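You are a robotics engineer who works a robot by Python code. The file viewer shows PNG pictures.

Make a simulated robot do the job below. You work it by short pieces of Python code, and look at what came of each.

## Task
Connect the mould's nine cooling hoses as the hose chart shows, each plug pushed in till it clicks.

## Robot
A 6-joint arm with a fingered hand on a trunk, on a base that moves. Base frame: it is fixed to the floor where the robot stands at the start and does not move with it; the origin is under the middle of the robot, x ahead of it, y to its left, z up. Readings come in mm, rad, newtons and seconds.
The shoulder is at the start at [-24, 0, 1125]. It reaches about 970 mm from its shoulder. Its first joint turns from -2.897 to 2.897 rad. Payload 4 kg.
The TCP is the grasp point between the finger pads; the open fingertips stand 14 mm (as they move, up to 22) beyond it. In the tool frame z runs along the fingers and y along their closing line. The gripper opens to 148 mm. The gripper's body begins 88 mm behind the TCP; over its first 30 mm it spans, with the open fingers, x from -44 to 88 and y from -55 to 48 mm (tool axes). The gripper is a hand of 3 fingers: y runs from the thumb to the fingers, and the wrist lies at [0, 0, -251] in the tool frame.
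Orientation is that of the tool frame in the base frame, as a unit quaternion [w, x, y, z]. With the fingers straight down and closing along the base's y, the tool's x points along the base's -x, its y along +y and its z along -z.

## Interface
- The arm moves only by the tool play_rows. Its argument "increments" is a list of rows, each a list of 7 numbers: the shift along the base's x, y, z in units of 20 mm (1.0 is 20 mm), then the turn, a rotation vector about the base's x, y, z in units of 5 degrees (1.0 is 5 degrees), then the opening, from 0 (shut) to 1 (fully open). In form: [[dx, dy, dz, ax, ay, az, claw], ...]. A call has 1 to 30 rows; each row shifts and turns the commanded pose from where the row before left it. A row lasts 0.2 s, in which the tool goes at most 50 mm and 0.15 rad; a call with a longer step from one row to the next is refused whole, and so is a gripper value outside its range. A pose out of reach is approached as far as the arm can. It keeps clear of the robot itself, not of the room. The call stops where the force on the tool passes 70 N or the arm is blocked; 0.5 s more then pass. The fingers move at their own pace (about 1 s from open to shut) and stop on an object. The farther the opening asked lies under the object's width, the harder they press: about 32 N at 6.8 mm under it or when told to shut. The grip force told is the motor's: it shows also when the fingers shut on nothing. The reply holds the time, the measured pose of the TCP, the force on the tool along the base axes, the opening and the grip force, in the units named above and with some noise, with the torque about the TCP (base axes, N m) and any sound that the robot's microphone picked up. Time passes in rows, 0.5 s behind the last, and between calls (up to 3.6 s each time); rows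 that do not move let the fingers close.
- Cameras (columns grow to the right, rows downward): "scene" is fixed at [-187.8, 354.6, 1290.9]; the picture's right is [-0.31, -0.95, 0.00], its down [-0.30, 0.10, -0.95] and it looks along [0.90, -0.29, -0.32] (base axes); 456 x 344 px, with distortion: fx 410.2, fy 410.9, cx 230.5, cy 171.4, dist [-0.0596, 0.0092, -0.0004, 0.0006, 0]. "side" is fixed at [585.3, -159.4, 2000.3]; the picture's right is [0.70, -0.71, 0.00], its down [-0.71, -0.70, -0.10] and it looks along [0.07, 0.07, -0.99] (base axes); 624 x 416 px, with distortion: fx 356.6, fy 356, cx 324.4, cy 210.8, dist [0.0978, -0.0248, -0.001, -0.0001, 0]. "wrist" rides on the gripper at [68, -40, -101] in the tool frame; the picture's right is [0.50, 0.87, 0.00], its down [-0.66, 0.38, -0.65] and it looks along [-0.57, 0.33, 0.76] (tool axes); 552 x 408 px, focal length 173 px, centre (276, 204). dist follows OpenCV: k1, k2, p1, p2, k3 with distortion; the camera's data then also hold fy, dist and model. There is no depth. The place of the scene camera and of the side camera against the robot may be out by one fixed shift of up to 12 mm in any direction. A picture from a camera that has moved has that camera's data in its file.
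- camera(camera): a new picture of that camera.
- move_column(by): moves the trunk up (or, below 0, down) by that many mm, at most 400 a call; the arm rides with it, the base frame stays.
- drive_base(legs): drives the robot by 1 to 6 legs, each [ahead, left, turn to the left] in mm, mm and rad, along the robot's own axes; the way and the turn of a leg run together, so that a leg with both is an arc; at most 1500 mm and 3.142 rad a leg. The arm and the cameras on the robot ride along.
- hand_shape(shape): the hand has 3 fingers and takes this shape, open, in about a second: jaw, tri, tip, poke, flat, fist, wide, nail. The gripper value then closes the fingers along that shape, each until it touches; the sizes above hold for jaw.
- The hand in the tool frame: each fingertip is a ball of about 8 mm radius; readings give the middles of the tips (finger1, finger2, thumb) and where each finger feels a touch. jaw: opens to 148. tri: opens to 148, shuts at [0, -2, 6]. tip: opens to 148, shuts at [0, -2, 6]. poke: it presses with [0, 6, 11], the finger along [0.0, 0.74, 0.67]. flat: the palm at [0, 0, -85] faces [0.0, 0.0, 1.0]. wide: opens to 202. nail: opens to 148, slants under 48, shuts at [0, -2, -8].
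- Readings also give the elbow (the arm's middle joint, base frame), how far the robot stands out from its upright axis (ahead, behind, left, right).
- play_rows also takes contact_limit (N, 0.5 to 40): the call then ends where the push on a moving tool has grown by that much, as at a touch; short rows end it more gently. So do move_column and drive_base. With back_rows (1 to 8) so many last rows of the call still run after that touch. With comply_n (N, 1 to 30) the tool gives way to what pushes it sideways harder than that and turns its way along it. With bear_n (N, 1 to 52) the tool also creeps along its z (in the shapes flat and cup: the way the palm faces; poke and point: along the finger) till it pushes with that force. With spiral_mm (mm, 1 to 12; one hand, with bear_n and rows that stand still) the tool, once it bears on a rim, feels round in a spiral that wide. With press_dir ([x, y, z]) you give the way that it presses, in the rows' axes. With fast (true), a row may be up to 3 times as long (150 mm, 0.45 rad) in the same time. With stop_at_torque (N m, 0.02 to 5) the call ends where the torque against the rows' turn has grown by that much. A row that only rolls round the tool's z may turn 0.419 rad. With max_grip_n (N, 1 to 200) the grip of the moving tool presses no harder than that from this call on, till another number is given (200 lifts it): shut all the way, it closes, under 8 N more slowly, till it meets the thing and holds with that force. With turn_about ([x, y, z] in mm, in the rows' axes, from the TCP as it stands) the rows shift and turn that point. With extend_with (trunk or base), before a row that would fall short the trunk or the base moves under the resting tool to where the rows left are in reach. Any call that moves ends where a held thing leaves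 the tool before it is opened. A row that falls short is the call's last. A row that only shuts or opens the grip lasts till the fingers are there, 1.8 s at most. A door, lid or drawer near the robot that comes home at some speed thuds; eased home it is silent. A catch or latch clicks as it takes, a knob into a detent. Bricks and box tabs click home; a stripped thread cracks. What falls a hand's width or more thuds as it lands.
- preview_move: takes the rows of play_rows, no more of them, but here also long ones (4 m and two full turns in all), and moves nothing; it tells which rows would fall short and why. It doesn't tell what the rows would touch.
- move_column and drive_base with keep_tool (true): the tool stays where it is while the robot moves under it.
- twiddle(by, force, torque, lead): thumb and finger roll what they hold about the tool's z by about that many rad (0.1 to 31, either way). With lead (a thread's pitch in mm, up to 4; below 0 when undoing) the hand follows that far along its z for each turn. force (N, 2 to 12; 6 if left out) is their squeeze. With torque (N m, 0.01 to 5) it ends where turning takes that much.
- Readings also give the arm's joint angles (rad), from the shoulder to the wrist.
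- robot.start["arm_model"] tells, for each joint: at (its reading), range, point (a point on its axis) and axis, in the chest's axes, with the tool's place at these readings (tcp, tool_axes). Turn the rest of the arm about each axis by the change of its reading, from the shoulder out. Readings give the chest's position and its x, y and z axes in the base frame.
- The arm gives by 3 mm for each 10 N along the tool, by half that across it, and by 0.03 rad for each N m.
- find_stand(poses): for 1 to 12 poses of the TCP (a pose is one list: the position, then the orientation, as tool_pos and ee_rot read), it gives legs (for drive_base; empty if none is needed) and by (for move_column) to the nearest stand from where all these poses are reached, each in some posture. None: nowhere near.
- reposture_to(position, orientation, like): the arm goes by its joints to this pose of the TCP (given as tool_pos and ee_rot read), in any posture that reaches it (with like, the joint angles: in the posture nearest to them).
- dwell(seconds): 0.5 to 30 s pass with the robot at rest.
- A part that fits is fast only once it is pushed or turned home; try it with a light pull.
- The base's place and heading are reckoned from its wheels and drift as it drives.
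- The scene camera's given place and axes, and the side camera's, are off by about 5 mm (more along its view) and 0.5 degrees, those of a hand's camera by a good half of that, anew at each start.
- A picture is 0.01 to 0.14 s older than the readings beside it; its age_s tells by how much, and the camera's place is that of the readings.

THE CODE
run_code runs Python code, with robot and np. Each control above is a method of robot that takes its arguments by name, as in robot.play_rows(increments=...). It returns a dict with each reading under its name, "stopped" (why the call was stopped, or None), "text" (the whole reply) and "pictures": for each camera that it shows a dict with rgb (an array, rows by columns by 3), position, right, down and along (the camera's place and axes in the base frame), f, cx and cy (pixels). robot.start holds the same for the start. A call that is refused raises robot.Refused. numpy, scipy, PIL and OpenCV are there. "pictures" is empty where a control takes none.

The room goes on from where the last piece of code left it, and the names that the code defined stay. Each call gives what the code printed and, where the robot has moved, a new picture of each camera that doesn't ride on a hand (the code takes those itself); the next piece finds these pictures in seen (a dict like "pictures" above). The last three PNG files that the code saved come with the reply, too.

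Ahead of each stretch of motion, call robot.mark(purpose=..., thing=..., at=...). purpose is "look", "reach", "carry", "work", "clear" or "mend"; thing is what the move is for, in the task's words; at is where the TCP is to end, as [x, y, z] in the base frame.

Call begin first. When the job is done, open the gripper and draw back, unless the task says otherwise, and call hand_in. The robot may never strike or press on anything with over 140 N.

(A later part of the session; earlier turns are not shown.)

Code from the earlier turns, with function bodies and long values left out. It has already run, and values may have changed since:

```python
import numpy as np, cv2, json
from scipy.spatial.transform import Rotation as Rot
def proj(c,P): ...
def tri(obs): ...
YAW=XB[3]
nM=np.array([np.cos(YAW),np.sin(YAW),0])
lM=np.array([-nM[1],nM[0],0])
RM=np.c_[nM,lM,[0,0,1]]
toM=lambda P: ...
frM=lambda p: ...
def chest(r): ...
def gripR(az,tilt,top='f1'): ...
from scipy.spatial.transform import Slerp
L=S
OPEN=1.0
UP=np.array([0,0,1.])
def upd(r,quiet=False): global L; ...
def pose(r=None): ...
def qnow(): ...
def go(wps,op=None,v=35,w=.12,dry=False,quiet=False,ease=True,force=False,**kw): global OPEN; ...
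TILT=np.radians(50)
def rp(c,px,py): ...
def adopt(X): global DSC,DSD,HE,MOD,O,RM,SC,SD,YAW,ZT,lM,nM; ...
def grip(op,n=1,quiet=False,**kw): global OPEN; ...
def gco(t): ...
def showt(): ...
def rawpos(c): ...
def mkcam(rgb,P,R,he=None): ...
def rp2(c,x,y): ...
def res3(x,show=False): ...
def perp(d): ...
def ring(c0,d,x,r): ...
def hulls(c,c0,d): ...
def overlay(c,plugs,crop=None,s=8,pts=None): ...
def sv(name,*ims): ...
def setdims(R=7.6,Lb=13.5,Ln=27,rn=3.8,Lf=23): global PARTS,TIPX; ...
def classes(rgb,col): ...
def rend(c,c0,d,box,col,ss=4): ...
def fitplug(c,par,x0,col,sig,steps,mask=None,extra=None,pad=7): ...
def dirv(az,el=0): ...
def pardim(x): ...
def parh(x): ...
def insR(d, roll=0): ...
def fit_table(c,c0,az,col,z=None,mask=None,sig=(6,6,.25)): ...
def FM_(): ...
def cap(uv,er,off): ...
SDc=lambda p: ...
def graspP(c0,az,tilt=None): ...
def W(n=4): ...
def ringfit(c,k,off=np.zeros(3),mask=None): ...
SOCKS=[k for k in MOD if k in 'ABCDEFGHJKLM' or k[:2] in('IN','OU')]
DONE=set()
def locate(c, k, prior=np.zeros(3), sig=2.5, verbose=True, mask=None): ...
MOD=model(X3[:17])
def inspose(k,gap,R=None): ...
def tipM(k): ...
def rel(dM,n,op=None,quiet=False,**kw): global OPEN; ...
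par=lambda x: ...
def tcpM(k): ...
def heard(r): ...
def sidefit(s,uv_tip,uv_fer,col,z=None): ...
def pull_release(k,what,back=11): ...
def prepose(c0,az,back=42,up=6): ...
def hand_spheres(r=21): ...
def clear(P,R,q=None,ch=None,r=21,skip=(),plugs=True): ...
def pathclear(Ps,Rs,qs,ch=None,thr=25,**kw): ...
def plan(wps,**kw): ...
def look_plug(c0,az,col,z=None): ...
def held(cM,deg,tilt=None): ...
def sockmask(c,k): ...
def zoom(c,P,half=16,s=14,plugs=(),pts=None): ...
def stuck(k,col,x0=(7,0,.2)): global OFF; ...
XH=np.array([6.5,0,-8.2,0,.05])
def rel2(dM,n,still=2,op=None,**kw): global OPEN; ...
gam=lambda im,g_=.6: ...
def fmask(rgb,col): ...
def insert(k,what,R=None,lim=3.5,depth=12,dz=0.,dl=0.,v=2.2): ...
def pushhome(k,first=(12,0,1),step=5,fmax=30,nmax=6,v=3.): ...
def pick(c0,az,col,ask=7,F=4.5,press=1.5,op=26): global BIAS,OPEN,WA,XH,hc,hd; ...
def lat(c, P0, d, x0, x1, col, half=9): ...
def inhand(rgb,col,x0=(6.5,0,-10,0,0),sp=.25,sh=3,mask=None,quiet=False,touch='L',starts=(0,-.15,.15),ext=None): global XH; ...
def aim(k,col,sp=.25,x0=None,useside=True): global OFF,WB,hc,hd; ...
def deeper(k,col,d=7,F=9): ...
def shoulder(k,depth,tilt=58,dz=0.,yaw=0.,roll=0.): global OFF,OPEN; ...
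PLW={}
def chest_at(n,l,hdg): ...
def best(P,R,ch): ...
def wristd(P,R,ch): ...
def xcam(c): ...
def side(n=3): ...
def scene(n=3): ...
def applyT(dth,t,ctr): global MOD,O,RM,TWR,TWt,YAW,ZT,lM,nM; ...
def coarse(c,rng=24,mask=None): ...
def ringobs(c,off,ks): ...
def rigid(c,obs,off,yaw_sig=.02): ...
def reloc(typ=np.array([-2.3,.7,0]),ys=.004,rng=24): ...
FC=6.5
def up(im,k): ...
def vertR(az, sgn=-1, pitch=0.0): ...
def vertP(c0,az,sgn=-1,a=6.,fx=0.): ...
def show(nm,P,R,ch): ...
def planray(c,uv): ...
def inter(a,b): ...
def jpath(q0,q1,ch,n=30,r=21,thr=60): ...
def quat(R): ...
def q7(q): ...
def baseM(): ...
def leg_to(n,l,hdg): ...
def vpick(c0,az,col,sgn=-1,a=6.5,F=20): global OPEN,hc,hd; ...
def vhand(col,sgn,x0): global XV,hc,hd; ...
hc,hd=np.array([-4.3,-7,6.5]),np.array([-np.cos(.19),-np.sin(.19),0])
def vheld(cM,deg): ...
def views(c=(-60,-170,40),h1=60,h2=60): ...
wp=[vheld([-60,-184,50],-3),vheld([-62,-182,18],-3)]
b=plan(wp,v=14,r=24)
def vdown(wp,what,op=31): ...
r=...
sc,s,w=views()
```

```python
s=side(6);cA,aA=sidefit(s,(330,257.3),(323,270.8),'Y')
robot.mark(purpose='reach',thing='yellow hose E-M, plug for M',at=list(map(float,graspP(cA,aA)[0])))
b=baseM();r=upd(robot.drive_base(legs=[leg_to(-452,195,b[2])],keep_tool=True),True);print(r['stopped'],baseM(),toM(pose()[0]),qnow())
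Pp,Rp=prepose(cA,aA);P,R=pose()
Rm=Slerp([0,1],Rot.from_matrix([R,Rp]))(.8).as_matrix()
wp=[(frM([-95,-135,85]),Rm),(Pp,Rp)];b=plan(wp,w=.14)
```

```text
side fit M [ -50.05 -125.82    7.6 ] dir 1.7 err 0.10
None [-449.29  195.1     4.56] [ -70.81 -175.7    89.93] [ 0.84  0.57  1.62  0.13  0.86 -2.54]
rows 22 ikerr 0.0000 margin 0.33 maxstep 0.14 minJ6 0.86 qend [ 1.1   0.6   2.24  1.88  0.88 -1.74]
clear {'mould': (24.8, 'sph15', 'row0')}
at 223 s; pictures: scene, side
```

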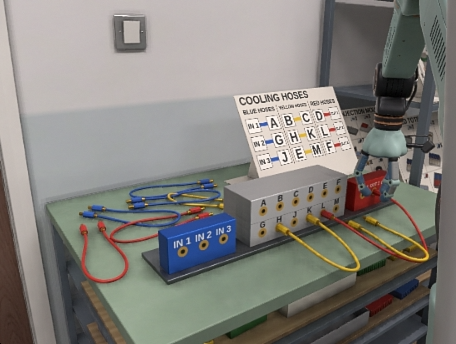

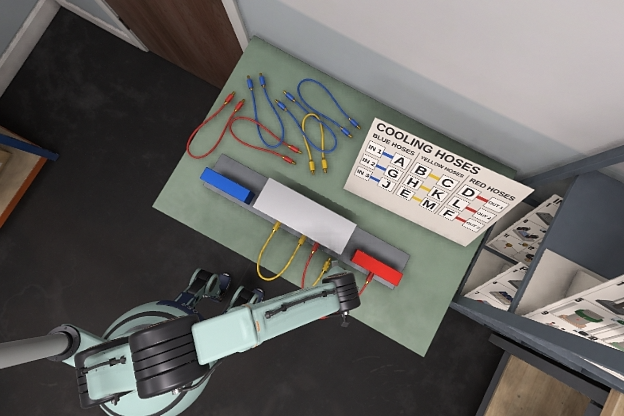

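```python
r=go(wp,op=26/148,w=.14,quiet=True);print(r['stopped'],qnow())
PLW['cur']=(cA,aA)
w=reloc();cA,aA=PLW['cur']
c1,az,im,w=look_plug(cA,aA,'Y')
sv('a.png',im,overlay(w,[],(180,60,400,260),4,proj(w,[MOD[k] for k in SOCKS])))
```

```text
None [ 1.1   0.6   2.24  1.88  0.88 -1.73]
['E', 'F', 'M'] shift M [-1.19 -1.47  0.94] yaw deg 0.05 res 0.6 sd yaw 0.23
wrist fit M [ -52.28 -125.1     7.6 ] dir 1.4 moved [-2.2  0.7  0. ] err 0.015 dP [-0.41 -0.13  1.22]
at 228 s; pictures: scene, side, a.png
```

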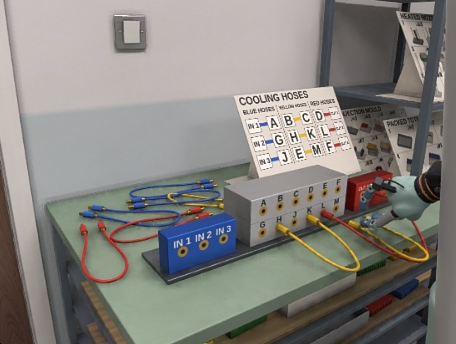

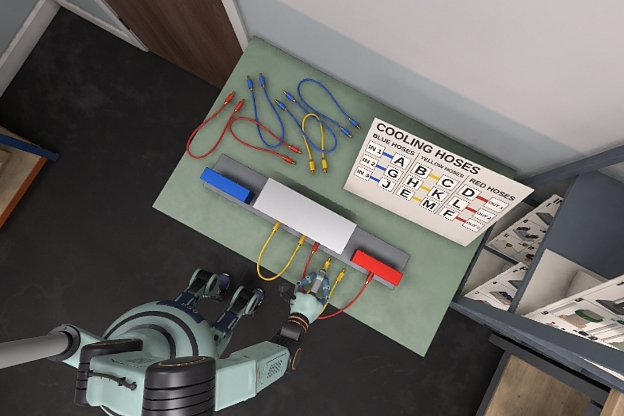

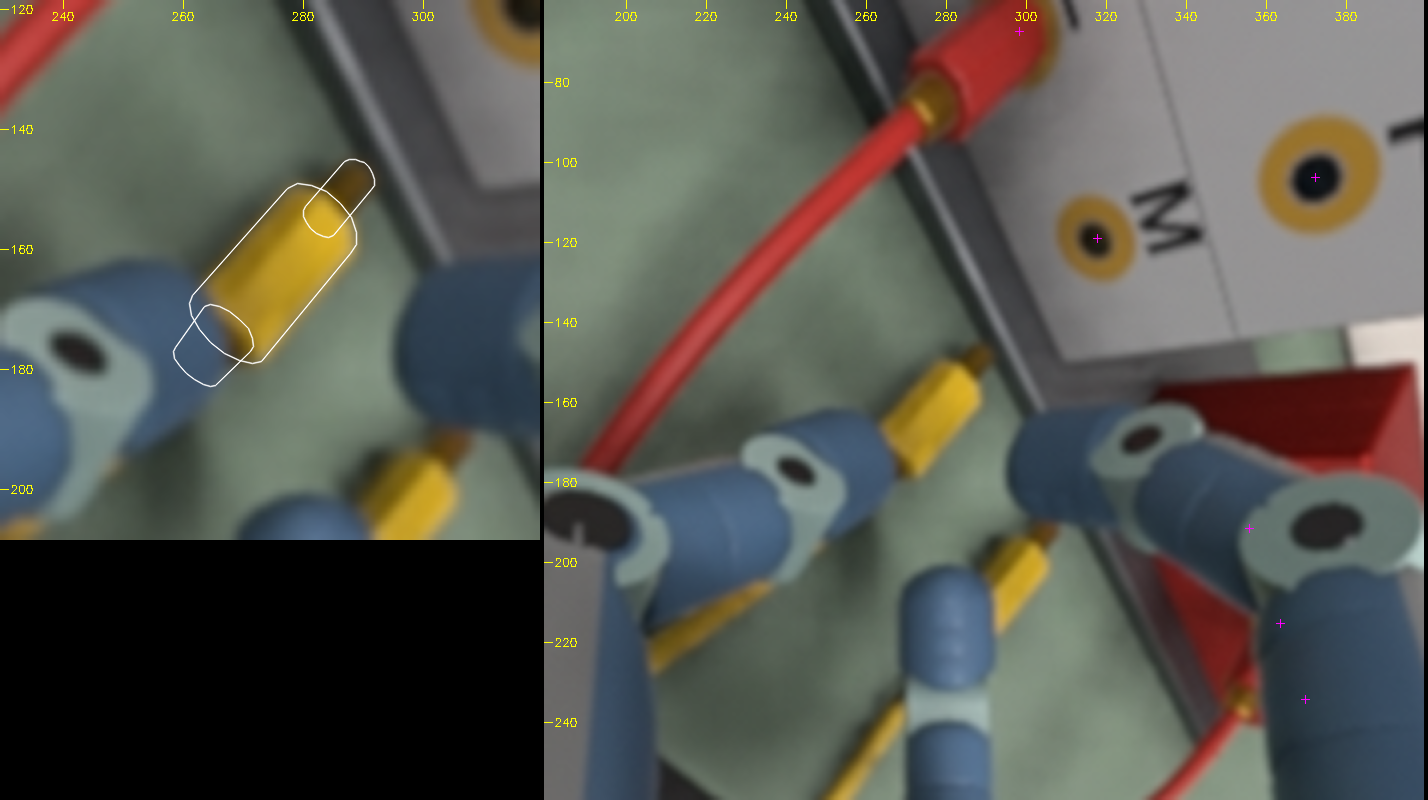

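```python
def pick(c0,az,col,ask=5,F=7,press=4.,op=26):
    global hc,hd,WA,OPEN,BIAS,XH
    Pg,Rg=graspP(c0,az)
    r=go([(Pg-5*Rg[:,2]+9*UP,Rg)],op=op/148,v=14,quiet=True)
    r=go([(Pg+2*UP,Rg),(Pg-8*UP,Rg)],v=4,ease=False,contact_limit=5,quiet=True)
    print('down: TCP-Pg',((pose()[0]-Pg)@RM).round(1),'F',FM_().round(1));showt()
    OPEN=ask/148
    rows=[[0,0,-press/40,0,0,0,OPEN]]*2+[[0,0,0,0,0,0,OPEN]]*4
    r=upd(robot.play_rows(increments=rows,max_grip_n=F),True);print('grip',r['gripper_force'],r['grip_width'],FM_().round(1),r['stopped'],'tcp z %.1f'%toM(pose()[0])[2]);showt()
    WA=W(4)
    hc,hd,im=inhand(WA['rgb'],col,x0=(FC,0,-10.5,0,0),sp=.008)
    return im
COL='Y'
robot.mark(purpose='reach',thing='yellow hose E-M, plug for M',at=list(map(float,graspP(c1,az)[0])))
im=pick(c1,az+np.radians(1),'Y');sv('a.png',im)
```

```text
STOPPED stopped in row 6: the force on the tool changed by as much as was asked; the commanded pose now lies on the row's line, as far along as the tool got
down: TCP-Pg [-0.4 -0.7  1.5] F [-0.2 -0.4  3.5]
tips(f,s,h) [[17.4, -0.9, 12.6], [-1.9, 18.8, -11.8], [-1.7, -16.7, -12.6]] touch [None, None, [1.2, -16.3, -20.5]]
grip 6.8 8.3 [-0.8  0.8  5.3] None tcp z 15.7
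tips(f,s,h) [[10.4, -0.6, 5.0], [2.0, 16.3, -8.7], [1.1, -9.8, -8.8]] touch [[16.3, 2.5, -3.8], [0.9, 10.0, -8.9], [1.0, -5.7, -9.9]]
in hand [  6.65   1.7  -10.39] yaw,pitch [0.06 0.03] tip [ 34.15   1.73 -10.37] alts [(0.023, 0.0)] res [-1.4  1.2]
at 233 s; pictures: scene, side, a.png
```

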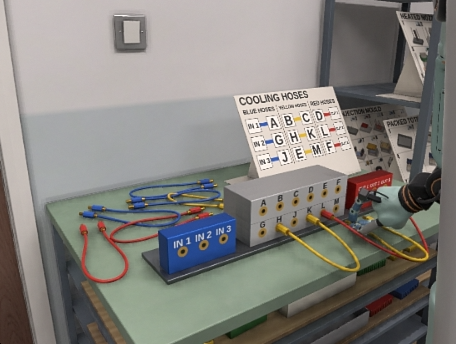

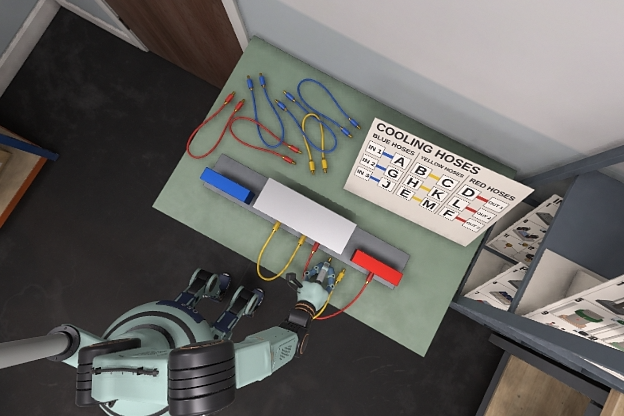

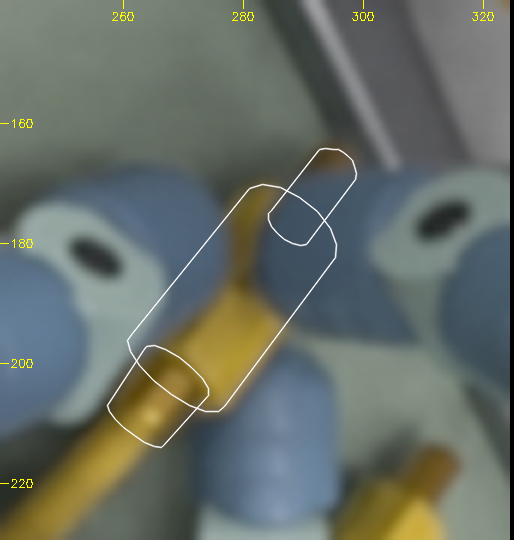

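```python
OFF=RM@np.array([-2.3,.7,1.])
k='M';P,R=pose();Pi,Ri=inspose(k,16,gripR(YAW,TILT))
robot.mark(purpose='carry',thing='yellow hose E-M, plug to M',at=list(map(float,Pi)))
wp=[(P+RM@np.array([-1,2,14.]),R),(Pi,Ri)]
r=go(wp,v=9,quiet=True);print(r['stopped'],r['gripper_force'],r['grip_width']);showt()
ims=aim(k,'Y');sv('a.png',*ims)
```

```text
None 6.7 7.6
tips(f,s,h) [[6.8, -0.8, 2.1], [2.0, 16.3, -8.7], [1.1, -9.8, -8.8]] touch [[10.7, 2.6, -4.0], [0.6, 10.5, -9.9], [1.2, -5.4, -10.0]]
rings [('E', [0.2, 0.7], np.float64(10.22), 48), ('F', [0.2, 0.8], np.float64(10.04), 48), ('M', [0.2, 0.7], np.float64(9.99), 28)] off M [-2.24  0.12  0.69] res 0.4 dP [-1.53 -0.93  1.78]
in hand [  6.82   1.9  -12.24] yaw,pitch [-0.17 -6.68] tip [ 34.13   1.81 -15.44] alts [(0.03, -6.7), (0.031, -6.2)] res [-1.89 -2.23]
top view: nose offset 0.9 peak 43
in hand [  6.24   1.78 -12.06] yaw,pitch [-1.76 -4.5 ] tip [ 33.64   0.94 -14.22] alts [(0.031, -4.5)] res [-1.8  -1.81  0.45]
tip [-14.92   1.25  -4.98] axis [ 1.    0.03 -0.08]
at 234 s; pictures: scene, side, a.png
```

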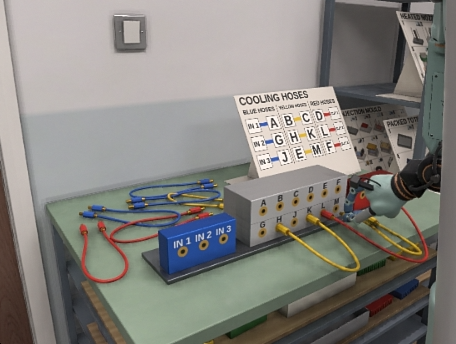

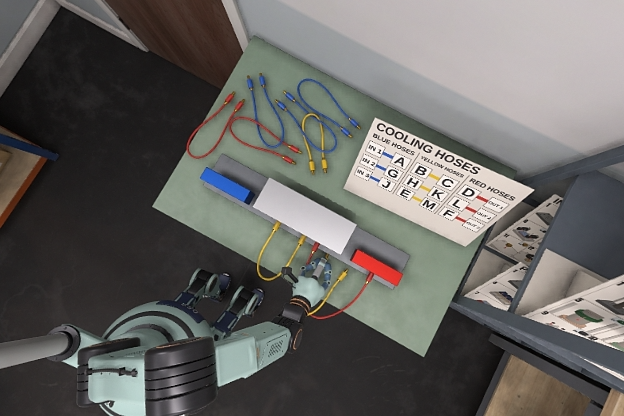

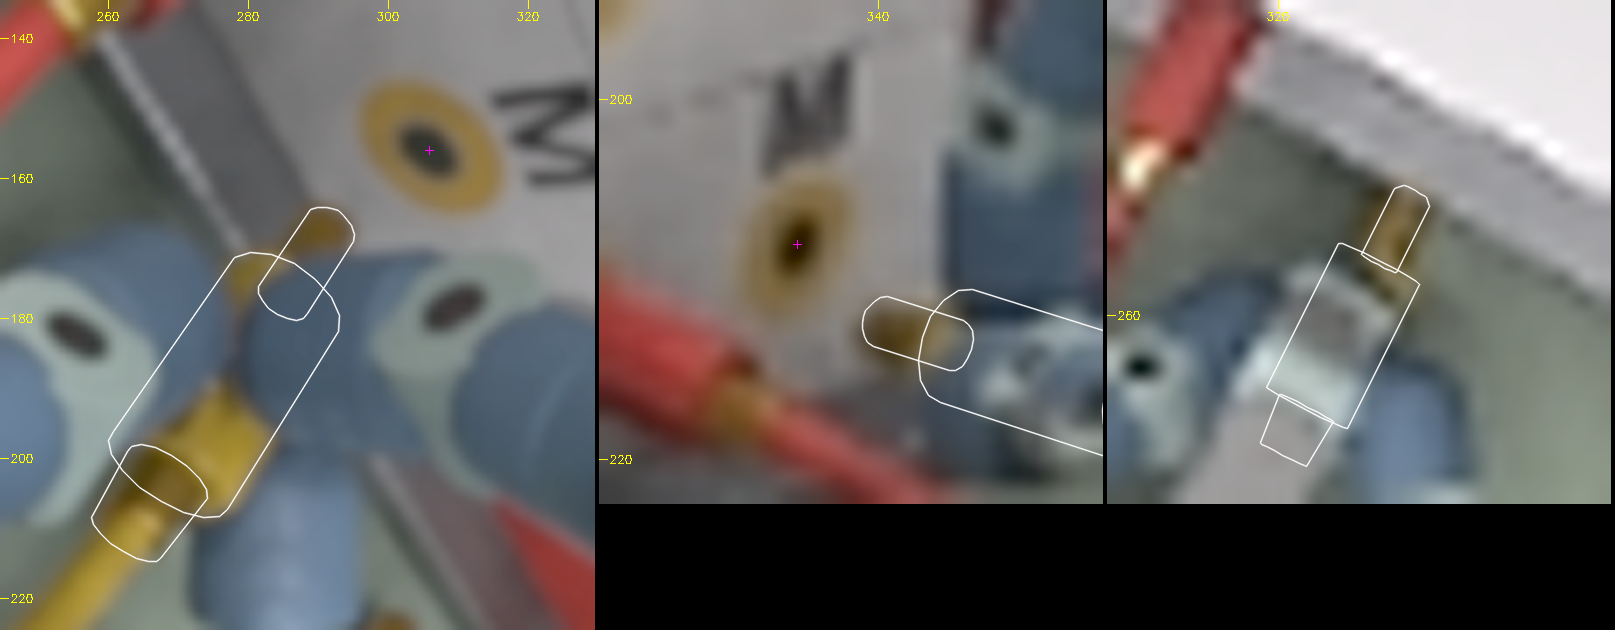

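```python
hc_,hd_=hc.copy(),hd.copy()
r=upd(robot.dwell(seconds=.5),True);showt()
ims=aim(k,'Y')
if L.get('touch'):
    im,dep,snap=insert(k,'yellow hose E-M',R=insR(hd),lim=3,depth=10,dz=.4)
    sv('a.png',*ims[:2],im)
```

```text
tips(f,s,h) [[6.8, -0.8, 2.1], [2.0, 16.3, -8.7], [1.1, -9.8, -8.8]] touch [[11.5, 2.7, -4.6], [1.6, 10.5, -9.5], [0.9, -5.2, -9.4]]
rings [('E', [-0.0, 0.7], np.float64(10.22), 48), ('F', [-0.1, 0.8], np.float64(10.06), 48), ('M', [-0.1, 0.7], np.float64(10.01), 28)] off M [-2.32 -0.03  0.81] res 0.3 dP [-1.44 -1.03  1.95]
in hand [  6.87   2.04 -12.48] yaw,pitch [-0.66 -5.99] tip [ 34.22   1.72 -15.35] alts [(0.027, -6.0), (0.028, -6.2)] res [-1.63 -1.7 ]
top view: nose offset 1.0 peak 42
in hand [  6.22   1.76 -12.1 ] yaw,pitch [-1.8  -4.56] tip [ 33.62   0.9  -14.28] alts [(0.03, -4.6)] res [-2.15 -0.98  0.77]
tip [-15.15   1.33  -5.09] axis [ 1.    0.03 -0.08]
STOPPED stopped in row 5: the force on the tool changed by as much as was asked; the commanded pose now lies on the row's line, as far along as the tool got
depth -1.4 pinch off axis [0.4 0.3] F [-1.4  0.6  0.2] [] 7.2 t 236.8
tips(f,s,h) [[6.3, 0.2, 2.7], [0.9, 16.1, -9.2], [1.1, -9.8, -8.8]] touch [[9.6, 2.1, -4.8], [0.5, 10.2, -9.7], [1.7, -5.0, -9.2]]
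depth by picture -0.6 [-0.9  0.5  1.3]
at 237 s; pictures: scene, side, a.png
```

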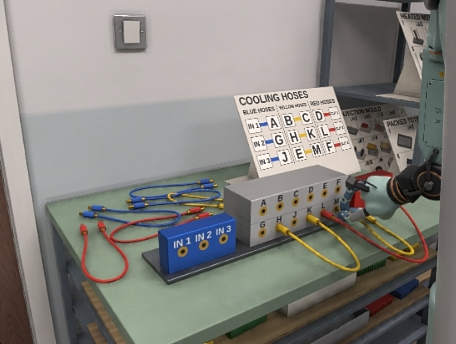

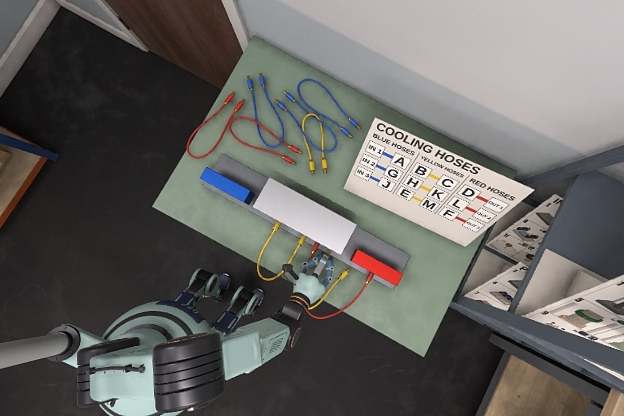

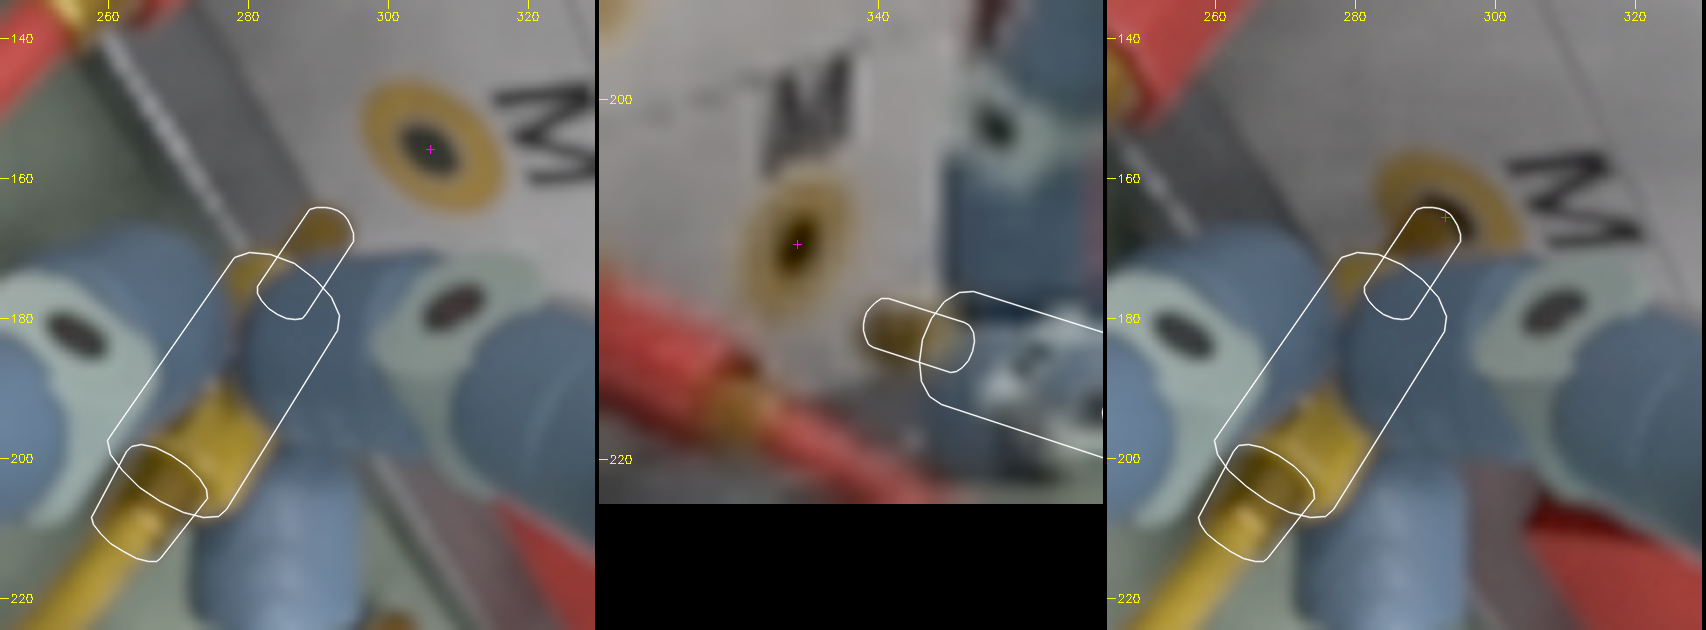

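```python
w=W(8);sc=scene();o=locate(w,k,OFF);P,R=pose()
print(tipM(k), (o-OFF)@RM)
sv('a.png',gam(overlay(w,[],(272,148,312,184),18,proj(w,[MOD[k]+o])),.65),gam(zoom(sc,MOD[k]-8*nM,10,30,pts=proj(sc,[MOD[k]])),.8))
for d_ in (nM,lM,UP):print(proj(w,[MOD[k]+o+d_])[0]-proj(w,[MOD[k]+o])[0],proj(sc,[MOD[k]+d_])[0]-proj(sc,[MOD[k]])[0])
```

```text
rings [('E', [0.2, 1.6], np.float64(10.32), 48), ('F', [-0.2, 1.7], np.float64(10.14), 29)] off M [-3.15  0.49  2.06] res 0.4 dP [-0.14 -0.46  0.4 ]
[-1.43  0.39  0.67] [-0.84  0.52  1.25]
[ 0.51 -0.78] [-0.31 -0.14]
[-0.52 -0.87] [-0.28  0.09]
[ 0.89 -0.09] [ 0.04 -0.38]
at 237 s; pictures: a.png
```

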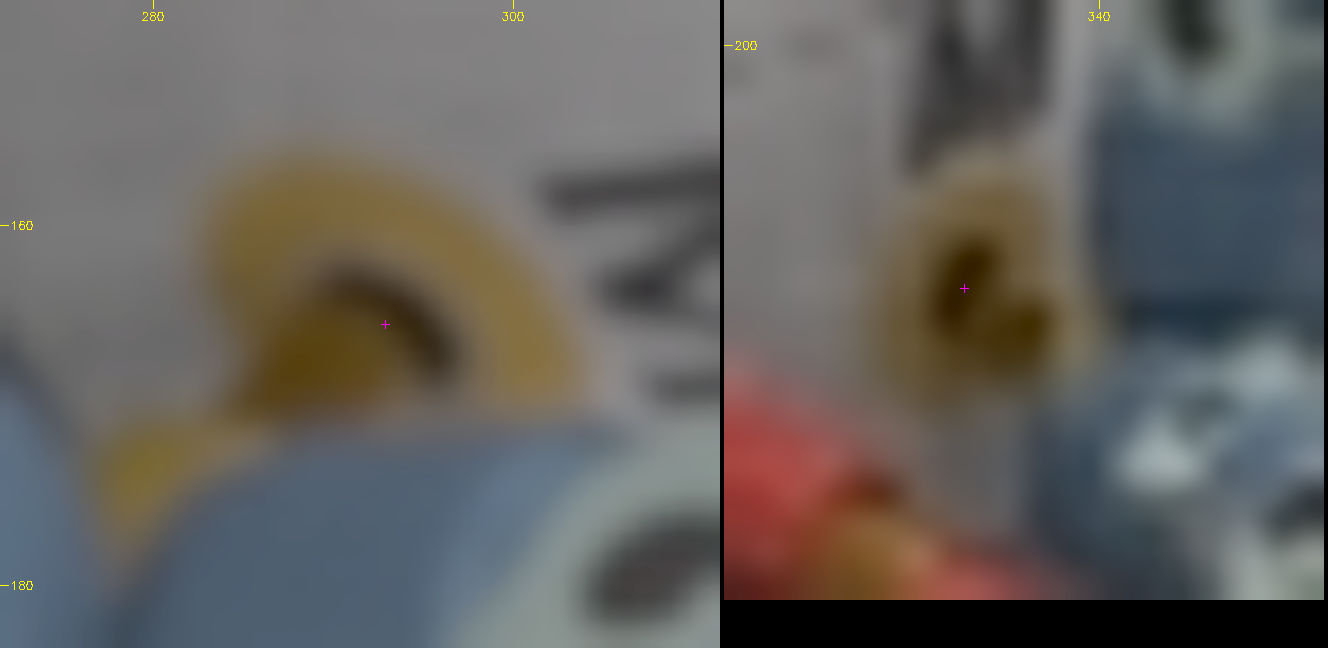

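```python
def nudge(k,dl,dz,fw=8,back=1.5,lim=3):
    P,R=pose();M_=lambda v:P+RM@np.array(v,float)
    r=go([(M_([-back,dl*.5,dz*.5]),R),(M_([-back*.6,dl,dz]),R),(M_([fw,dl,dz]),R)],v=2.2,ease=False,contact_limit=lim,quiet=True)
    print('moved',((pose()[0]-P)@RM).round(1),'F',FM_().round(1),heard(r));showt()
    w=W(6);o=locate(w,k,OFF,verbose=False);sc=scene()
    return gam(overlay(w,[],(262,148,312,220),9,proj(w,[MOD[k]+o])),.65),gam(zoom(sc,MOD[k]-8*nM,10,30,pts=proj(sc,[MOD[k]])),.8)
sv('a.png',*nudge(k,.8,3.0))
```

```text
STOPPED stopped in row 6: the force on the tool changed by as much as was asked; the commanded pose now lies on the row's line, as far along as the tool got
moved [3.7 1.7 1.3] F [-0.8 -0.4  0.6] []
tips(f,s,h) [[6.0, -0.4, 2.3], [0.9, 16.1, -9.2], [1.1, -9.8, -8.8]] touch [[9.5, 1.7, -5.0], [1.3, 10.7, -10.1], [1.2, -4.5, -9.3]]
at 239 s; pictures: scene, side, a.png
```

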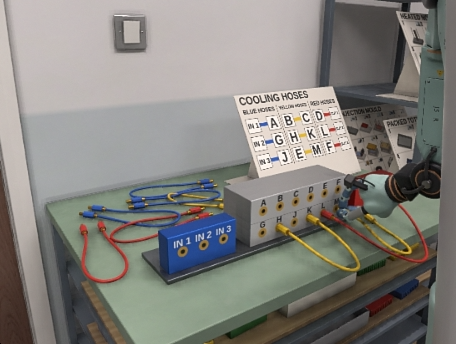

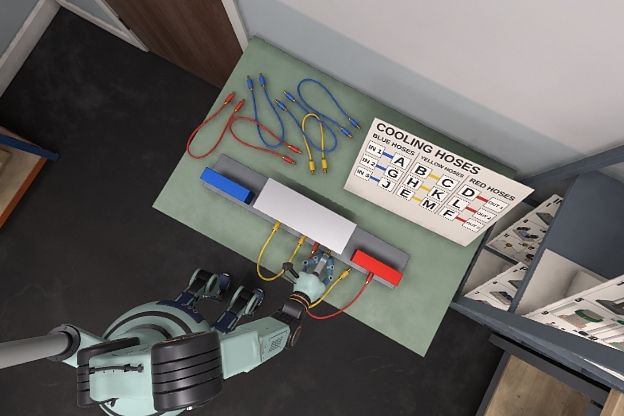

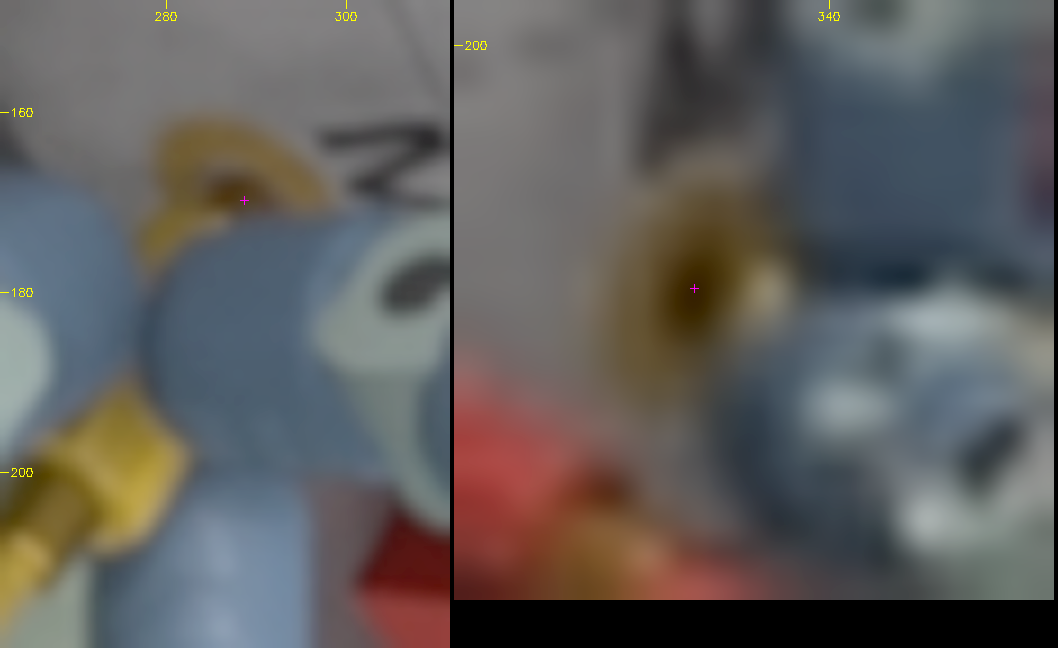

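```python
im,dep=deeper(k,'Y');sc=scene();sv('a.png',im,gam(zoom(sc,MOD[k]-20*nM,16,18,pts=proj(sc,[MOD[k]])),.8))
```

```text
[-27.65   3.32  15.53] [-7.17  0.45  0.  ] [] 8.4
tips(f,s,h) [[5.8, 0.2, 1.6], [0.3, 16.6, -9.6], [1.1, -9.8, -8.8]] touch [[8.4, 2.2, -6.1], [0.3, 10.0, -10.2], [0.7, -5.6, -9.0]]
in hand [  6.52   2.71 -13.22] yaw,pitch [ 1.78 -6.09] tip [ 33.85   3.56 -16.14] alts [(0.04, -6.1)] res [ 1.02 -0.01]
tip [ 7.34 -1.84  1.28] [ 1.   -0.07 -0.03]
at 240 s; pictures: scene, side, a.png
```

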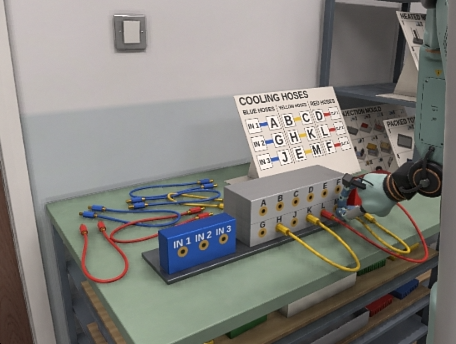

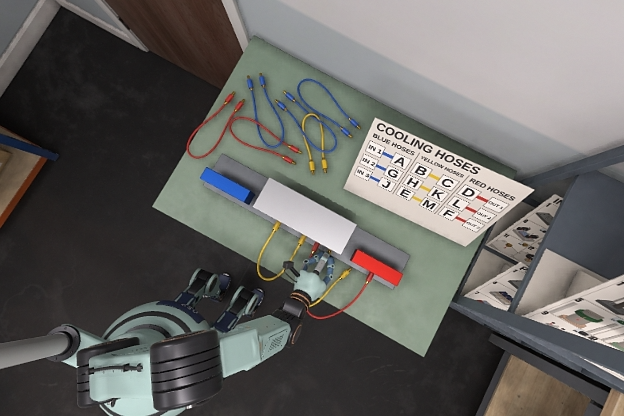

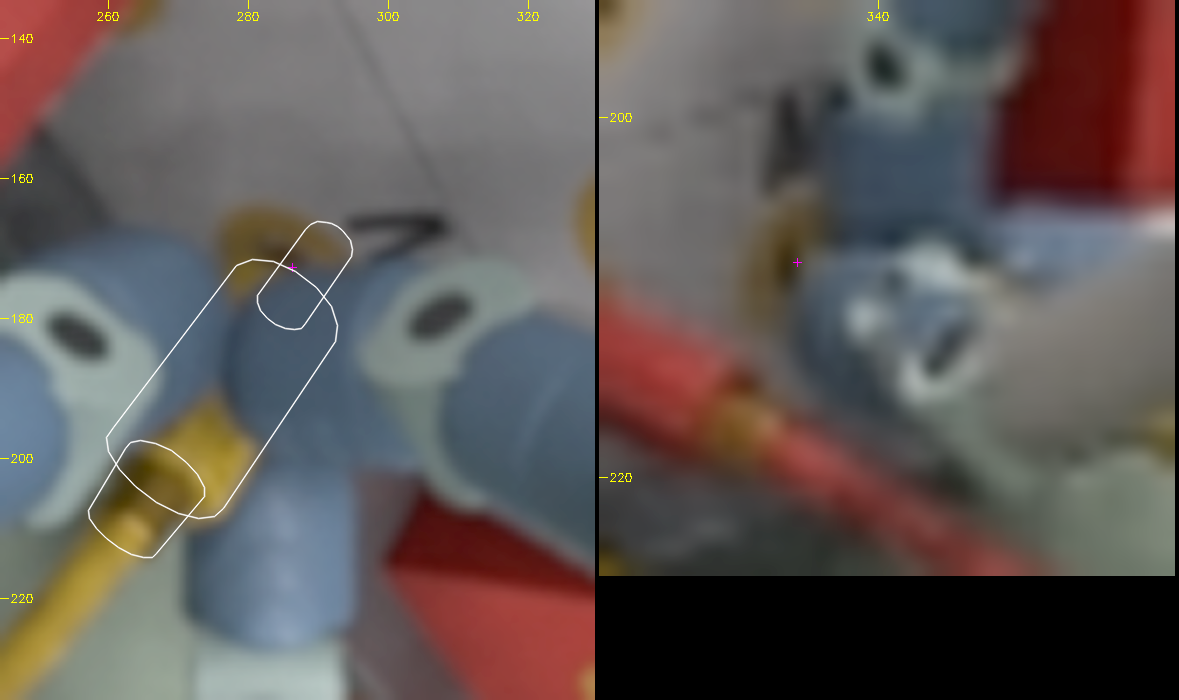

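```python
COL='Y';im,ok=shoulder(k,7);print(ok)
if ok:
    snap=pushhome(k,(17,0,4));print('snap',snap)
sv('a.png',im,overlay(W(2),[],(245,125,335,215),6))
```

```text
stuck depth 5.6 yaw -4.1 pitch -0.8 e 0.017 shoulder err [-4.8  4.3  1.3] [0.  0.7 0.5]
closed [-0.3 -0.4  0.3] 5.9 8.7
tips(f,s,h) [[9.2, -0.7, 3.3], [0.3, 10.6, -8.2], [0.4, -9.2, -6.5]] touch [[13.6, 1.8, -1.9], [1.5, 4.8, -9.4], [0.4, -3.3, -9.0]]
True
0 tcp [-38.2   2.3  10.5] F [-21.6  -3.9   0.2] grip 5.2 10.4 [] 
1 tcp [-36.7   1.8  10.8] F [-28.9  -2.8   1.2] grip 4.5 11.2 [] 
2 tcp [-31.7   0.7  12. ] F [-22.9  -3.4  -1. ] grip 5.1 11.2 ['heard: snap'] 
snap True
at 245 s; pictures: scene, side, a.png
```

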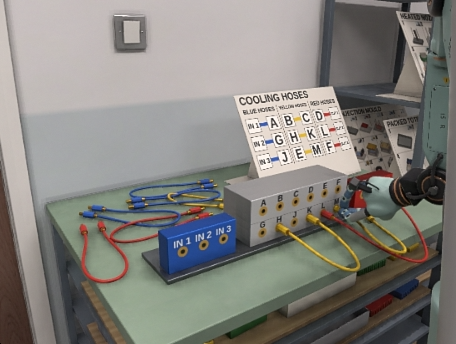

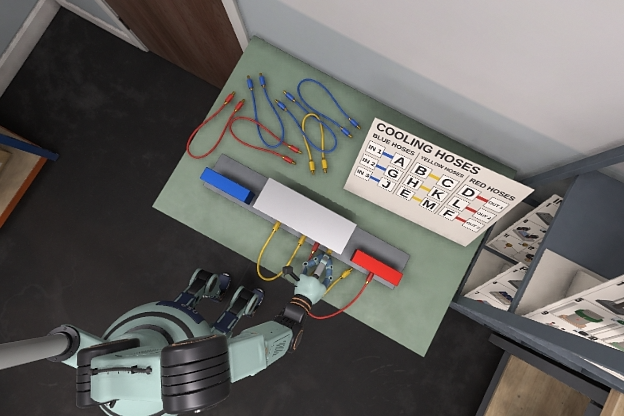

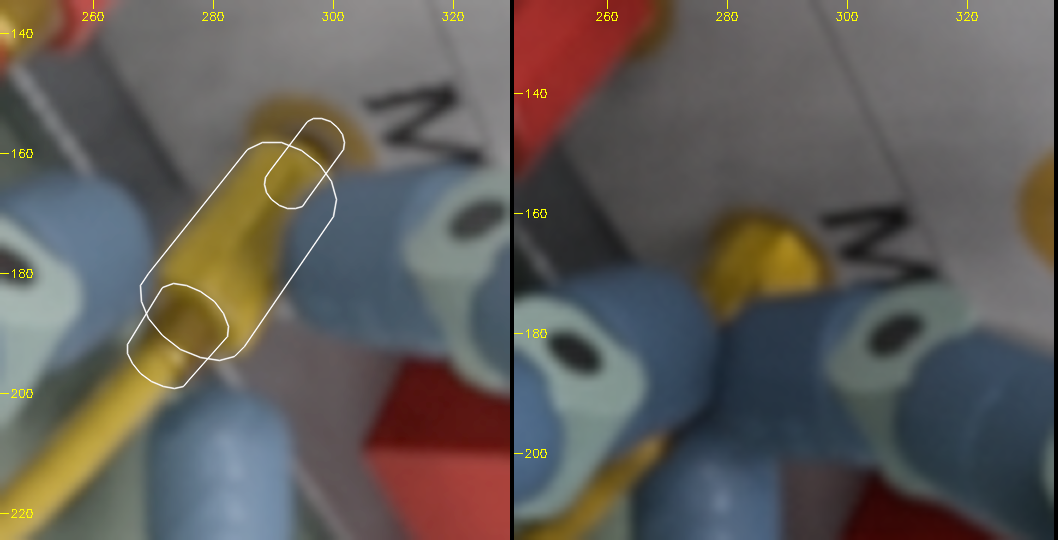

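```python
DONE.add('M');im=pull_release('M','yellow hose E-M',15)
s=side(6);sv('a.png',im,zoom(s,frM([-70,-170,8]),35,10))
```

```text
pull [-36.2   1.   11.4] [ 0.4 -2.2 -0.4] []
at 247 s; pictures: scene, side, a.png
```

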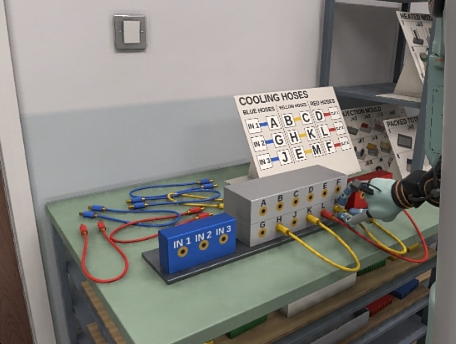

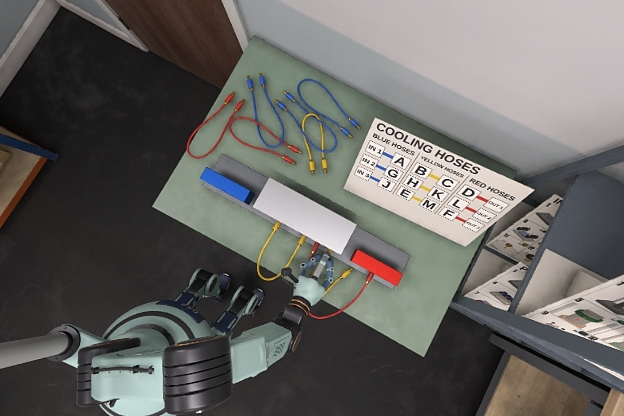

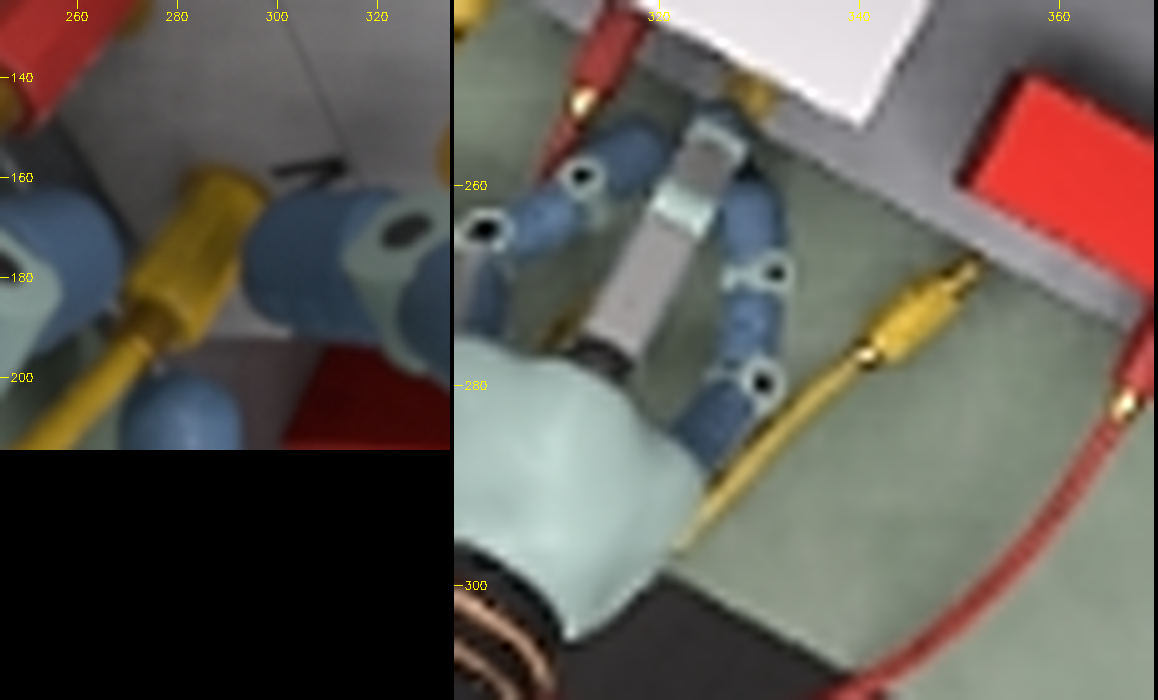

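```python
cA,aA=sidefit(s,(352.5,267.5),(340,277.6),'Y')
DY=np.radians(5);Pp,Rp=prepose(cA,aA+DY);P,R=pose()
wp=[(P+RM@np.array([-14,0,26.]),R),((P+Pp)/2+RM@np.array([-8,0,24.]),Slerp([0,1],Rot.from_matrix([R,Rp]))(.6).as_matrix()),(Pp,Rp)]
b=plan(wp,v=18);Pg,Rg=graspP(cA,aA+DY);print({k_:round(v[0],1) for k_,v in clear(Pg,Rg).items() if v[0]<25});show('g',Pg,Rg,chest(L))
robot.mark(purpose='reach',thing='yellow hose E-M, plug for E',at=list(map(float,Pg)))
r=go(wp,op=26/148,v=18,quiet=True)
c1,az,im,w=look_plug(cA,aA,'Y');sv('a.png',im,up(w['rgb'],2))
```

```text
side fit M [ -42.94 -190.78    7.6 ] dir -21.6 err 0.06
rows 8 ikerr 0.0000 margin 0.30 maxstep 0.06 minJ6 0.77 qend [ 1.05  0.6   2.22  2.23  0.77 -1.73]
clear {'mould': (15.5, 'sph0', 'row0'), 'plugM': (0.7, 'sph10', 'row0'), 'plugL': (4.8, 'sph22', 'row0')}
{'red': np.float64(20.3), 'plate': np.float64(19.9), 'table': np.float64(-1.4)}
g d 419 [([0.99, 0.7, 2.12, 2.3, 0.76, -1.76], np.float64(0.45)), ([0.99, 0.7, 2.12, -0.84, -0.76, 1.38], np.float64(0.45))]
wrist fit M [ -43.52 -190.89    7.6 ] dir -22.7 moved [-0.6 -0.1  0. ] err 0.024 dP [ 0.23 -2.08  2.13]
at 249 s; pictures: scene, side, a.png
```

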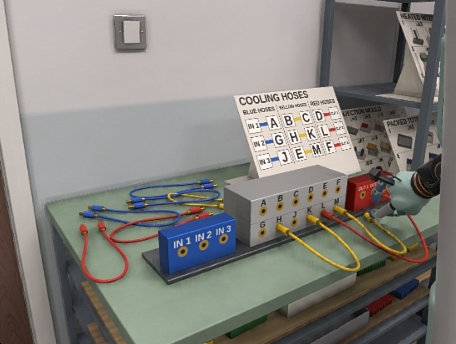

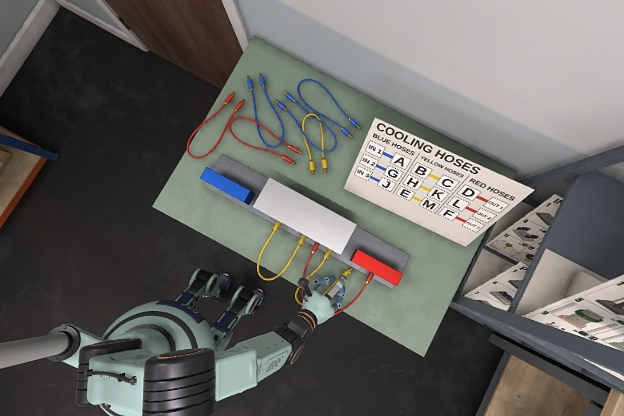

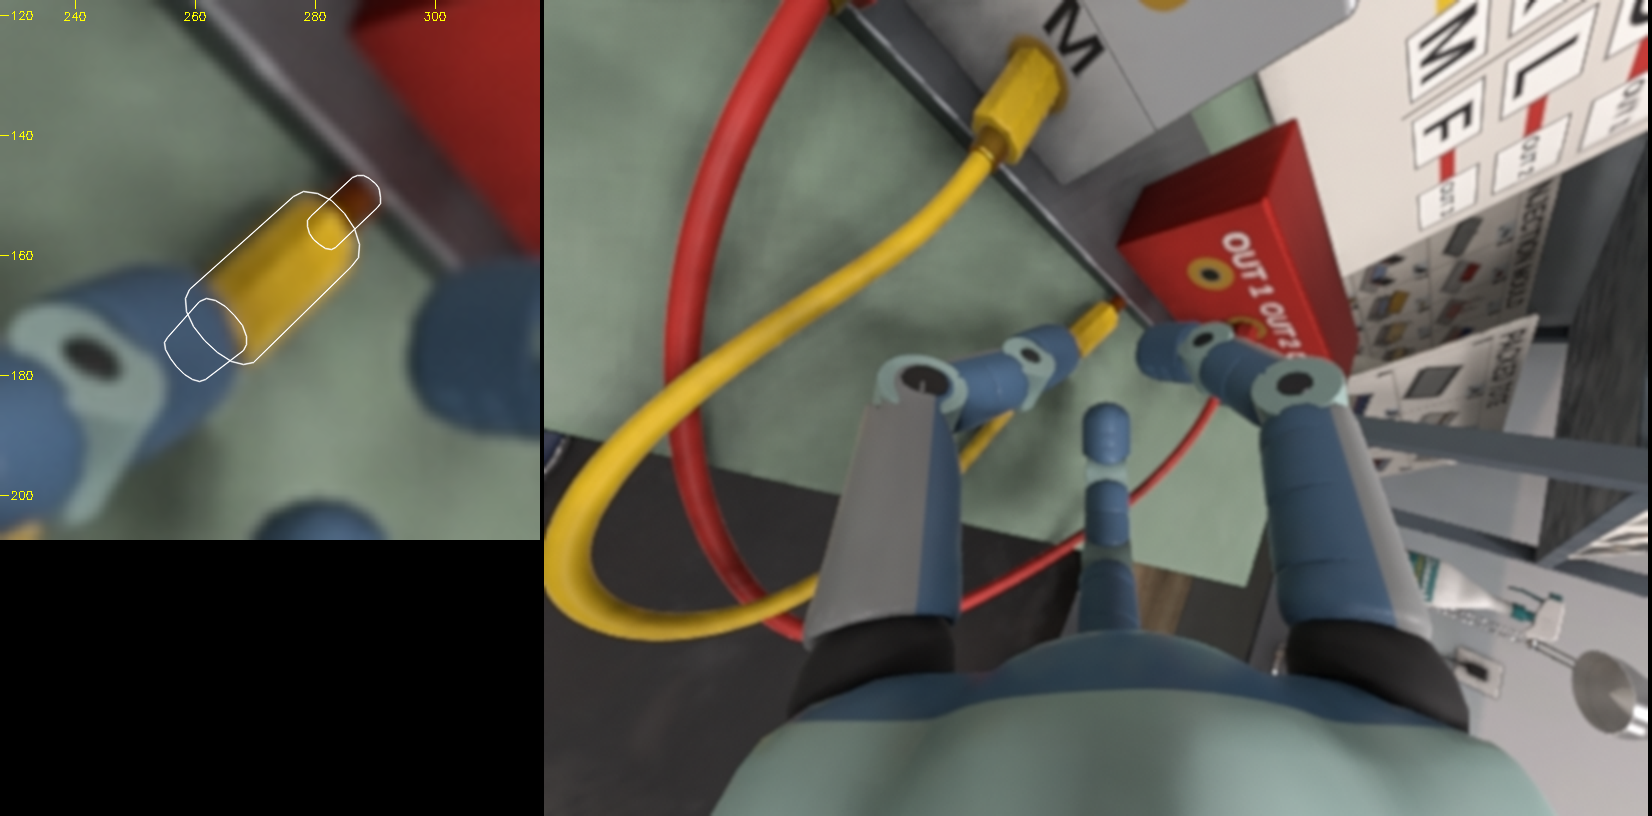

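```python
im=pick(c1,(az+aA)/2+np.radians(3),'Y',ask=6,F=6.5,press=3.5)
k='E';OFF=RM@np.array([-2.3,.3,1.5]);P,R=pose();Pi,Ri=inspose(k,17,gripR(YAW,TILT))
robot.mark(purpose='carry',thing='yellow hose E-M, plug to E',at=list(map(float,Pi)))
wp=[(P+RM@np.array([-4,3,25.]),R),held([-52,-165,66],-12),held([-50,-115,82],-3),(Pi,Ri)]
b=plan(wp,v=14,r=16)
if min(v[0] for k_,v in b.items() if k_!='table')>3 and L.get('touch'):
    r=go(wp,v=14,quiet=True);print(r['stopped'],r['gripper_force'],r['grip_width']);showt()
    ims=aim(k,'Y');sv('a.png',*ims)
```

```text
STOPPED stopped in row 5: the force on the tool changed by as much as was asked; the commanded pose now lies on the row's line, as far along as the tool got
down: TCP-Pg [0.9 0.5 1.9] F [0.9 0.5 3.4]
tips(f,s,h) [[17.0, -0.1, 12.2], [-2.2, 18.5, -11.5], [-2.2, -17.0, -11.4]] touch [None, None, [1.6, -16.5, -21.6]]
grip 6.8 17.0 [-0.3  0.9  4.3] None tcp z 18.3
tips(f,s,h) [[8.0, -0.4, 4.0], [-0.1, 14.6, -9.2], [-1.4, -13.1, -8.2]] touch [[12.6, 1.8, -1.8], [-0.1, 7.7, -9.2], [-1.0, -8.2, -11.5]]
in hand [ 5.6  -0.47 -9.15] yaw,pitch [ 1.94 -0.18] tip [33.09  0.46 -9.24] alts [(0.017, -0.2)] res [-1.24 -0.09]
rows 14 ikerr 0.0001 margin 0.23 maxstep 0.08 minJ6 0.73 qend [ 0.93  0.43  2.34  2.03  0.79 -1.68]
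clear {'red': (24.3, 'sph3', 'row0'), 'plate': (19.7, 'sph0', 'row0'), 'table': (0.6, 'sph21', 'row0')}
STOPPED stopped in row 13: the held thing left the tool; the commanded pose is now the measured one
stopped in row 13: the held thing left the tool; the commanded pose is now the measured one 3.8 9.0
tips(f,s,h) [[10.8, -0.2, 4.7], [1.1, 8.5, -6.6], [0.2, -11.5, -7.5]] touch []
rings [('D', [0.6, -0.1], np.float64(10.18), 48), ('E', [0.4, 0.2], np.float64(10.05), 48), ('J', [0.7, -1.0], np.float64(10.24), 30)] off M [-2.69  0.55  0.61] res 2.0 dP [-0.41 -0.79  1.99]
in hand [ 14.18 -12.8  -10.66] yaw,pitch [ 26.86 -33.99] tip [ 34.52  -2.49 -26.04] alts [(0.157, -34.0), (0.172, -28.3)] res []
top view: nose offset -5.8 peak 45
tip [-17.49 -27.68 -20.45] axis [ 0.72 -0.4  -0.56]
at 257 s; pictures: scene, side, a.png
```

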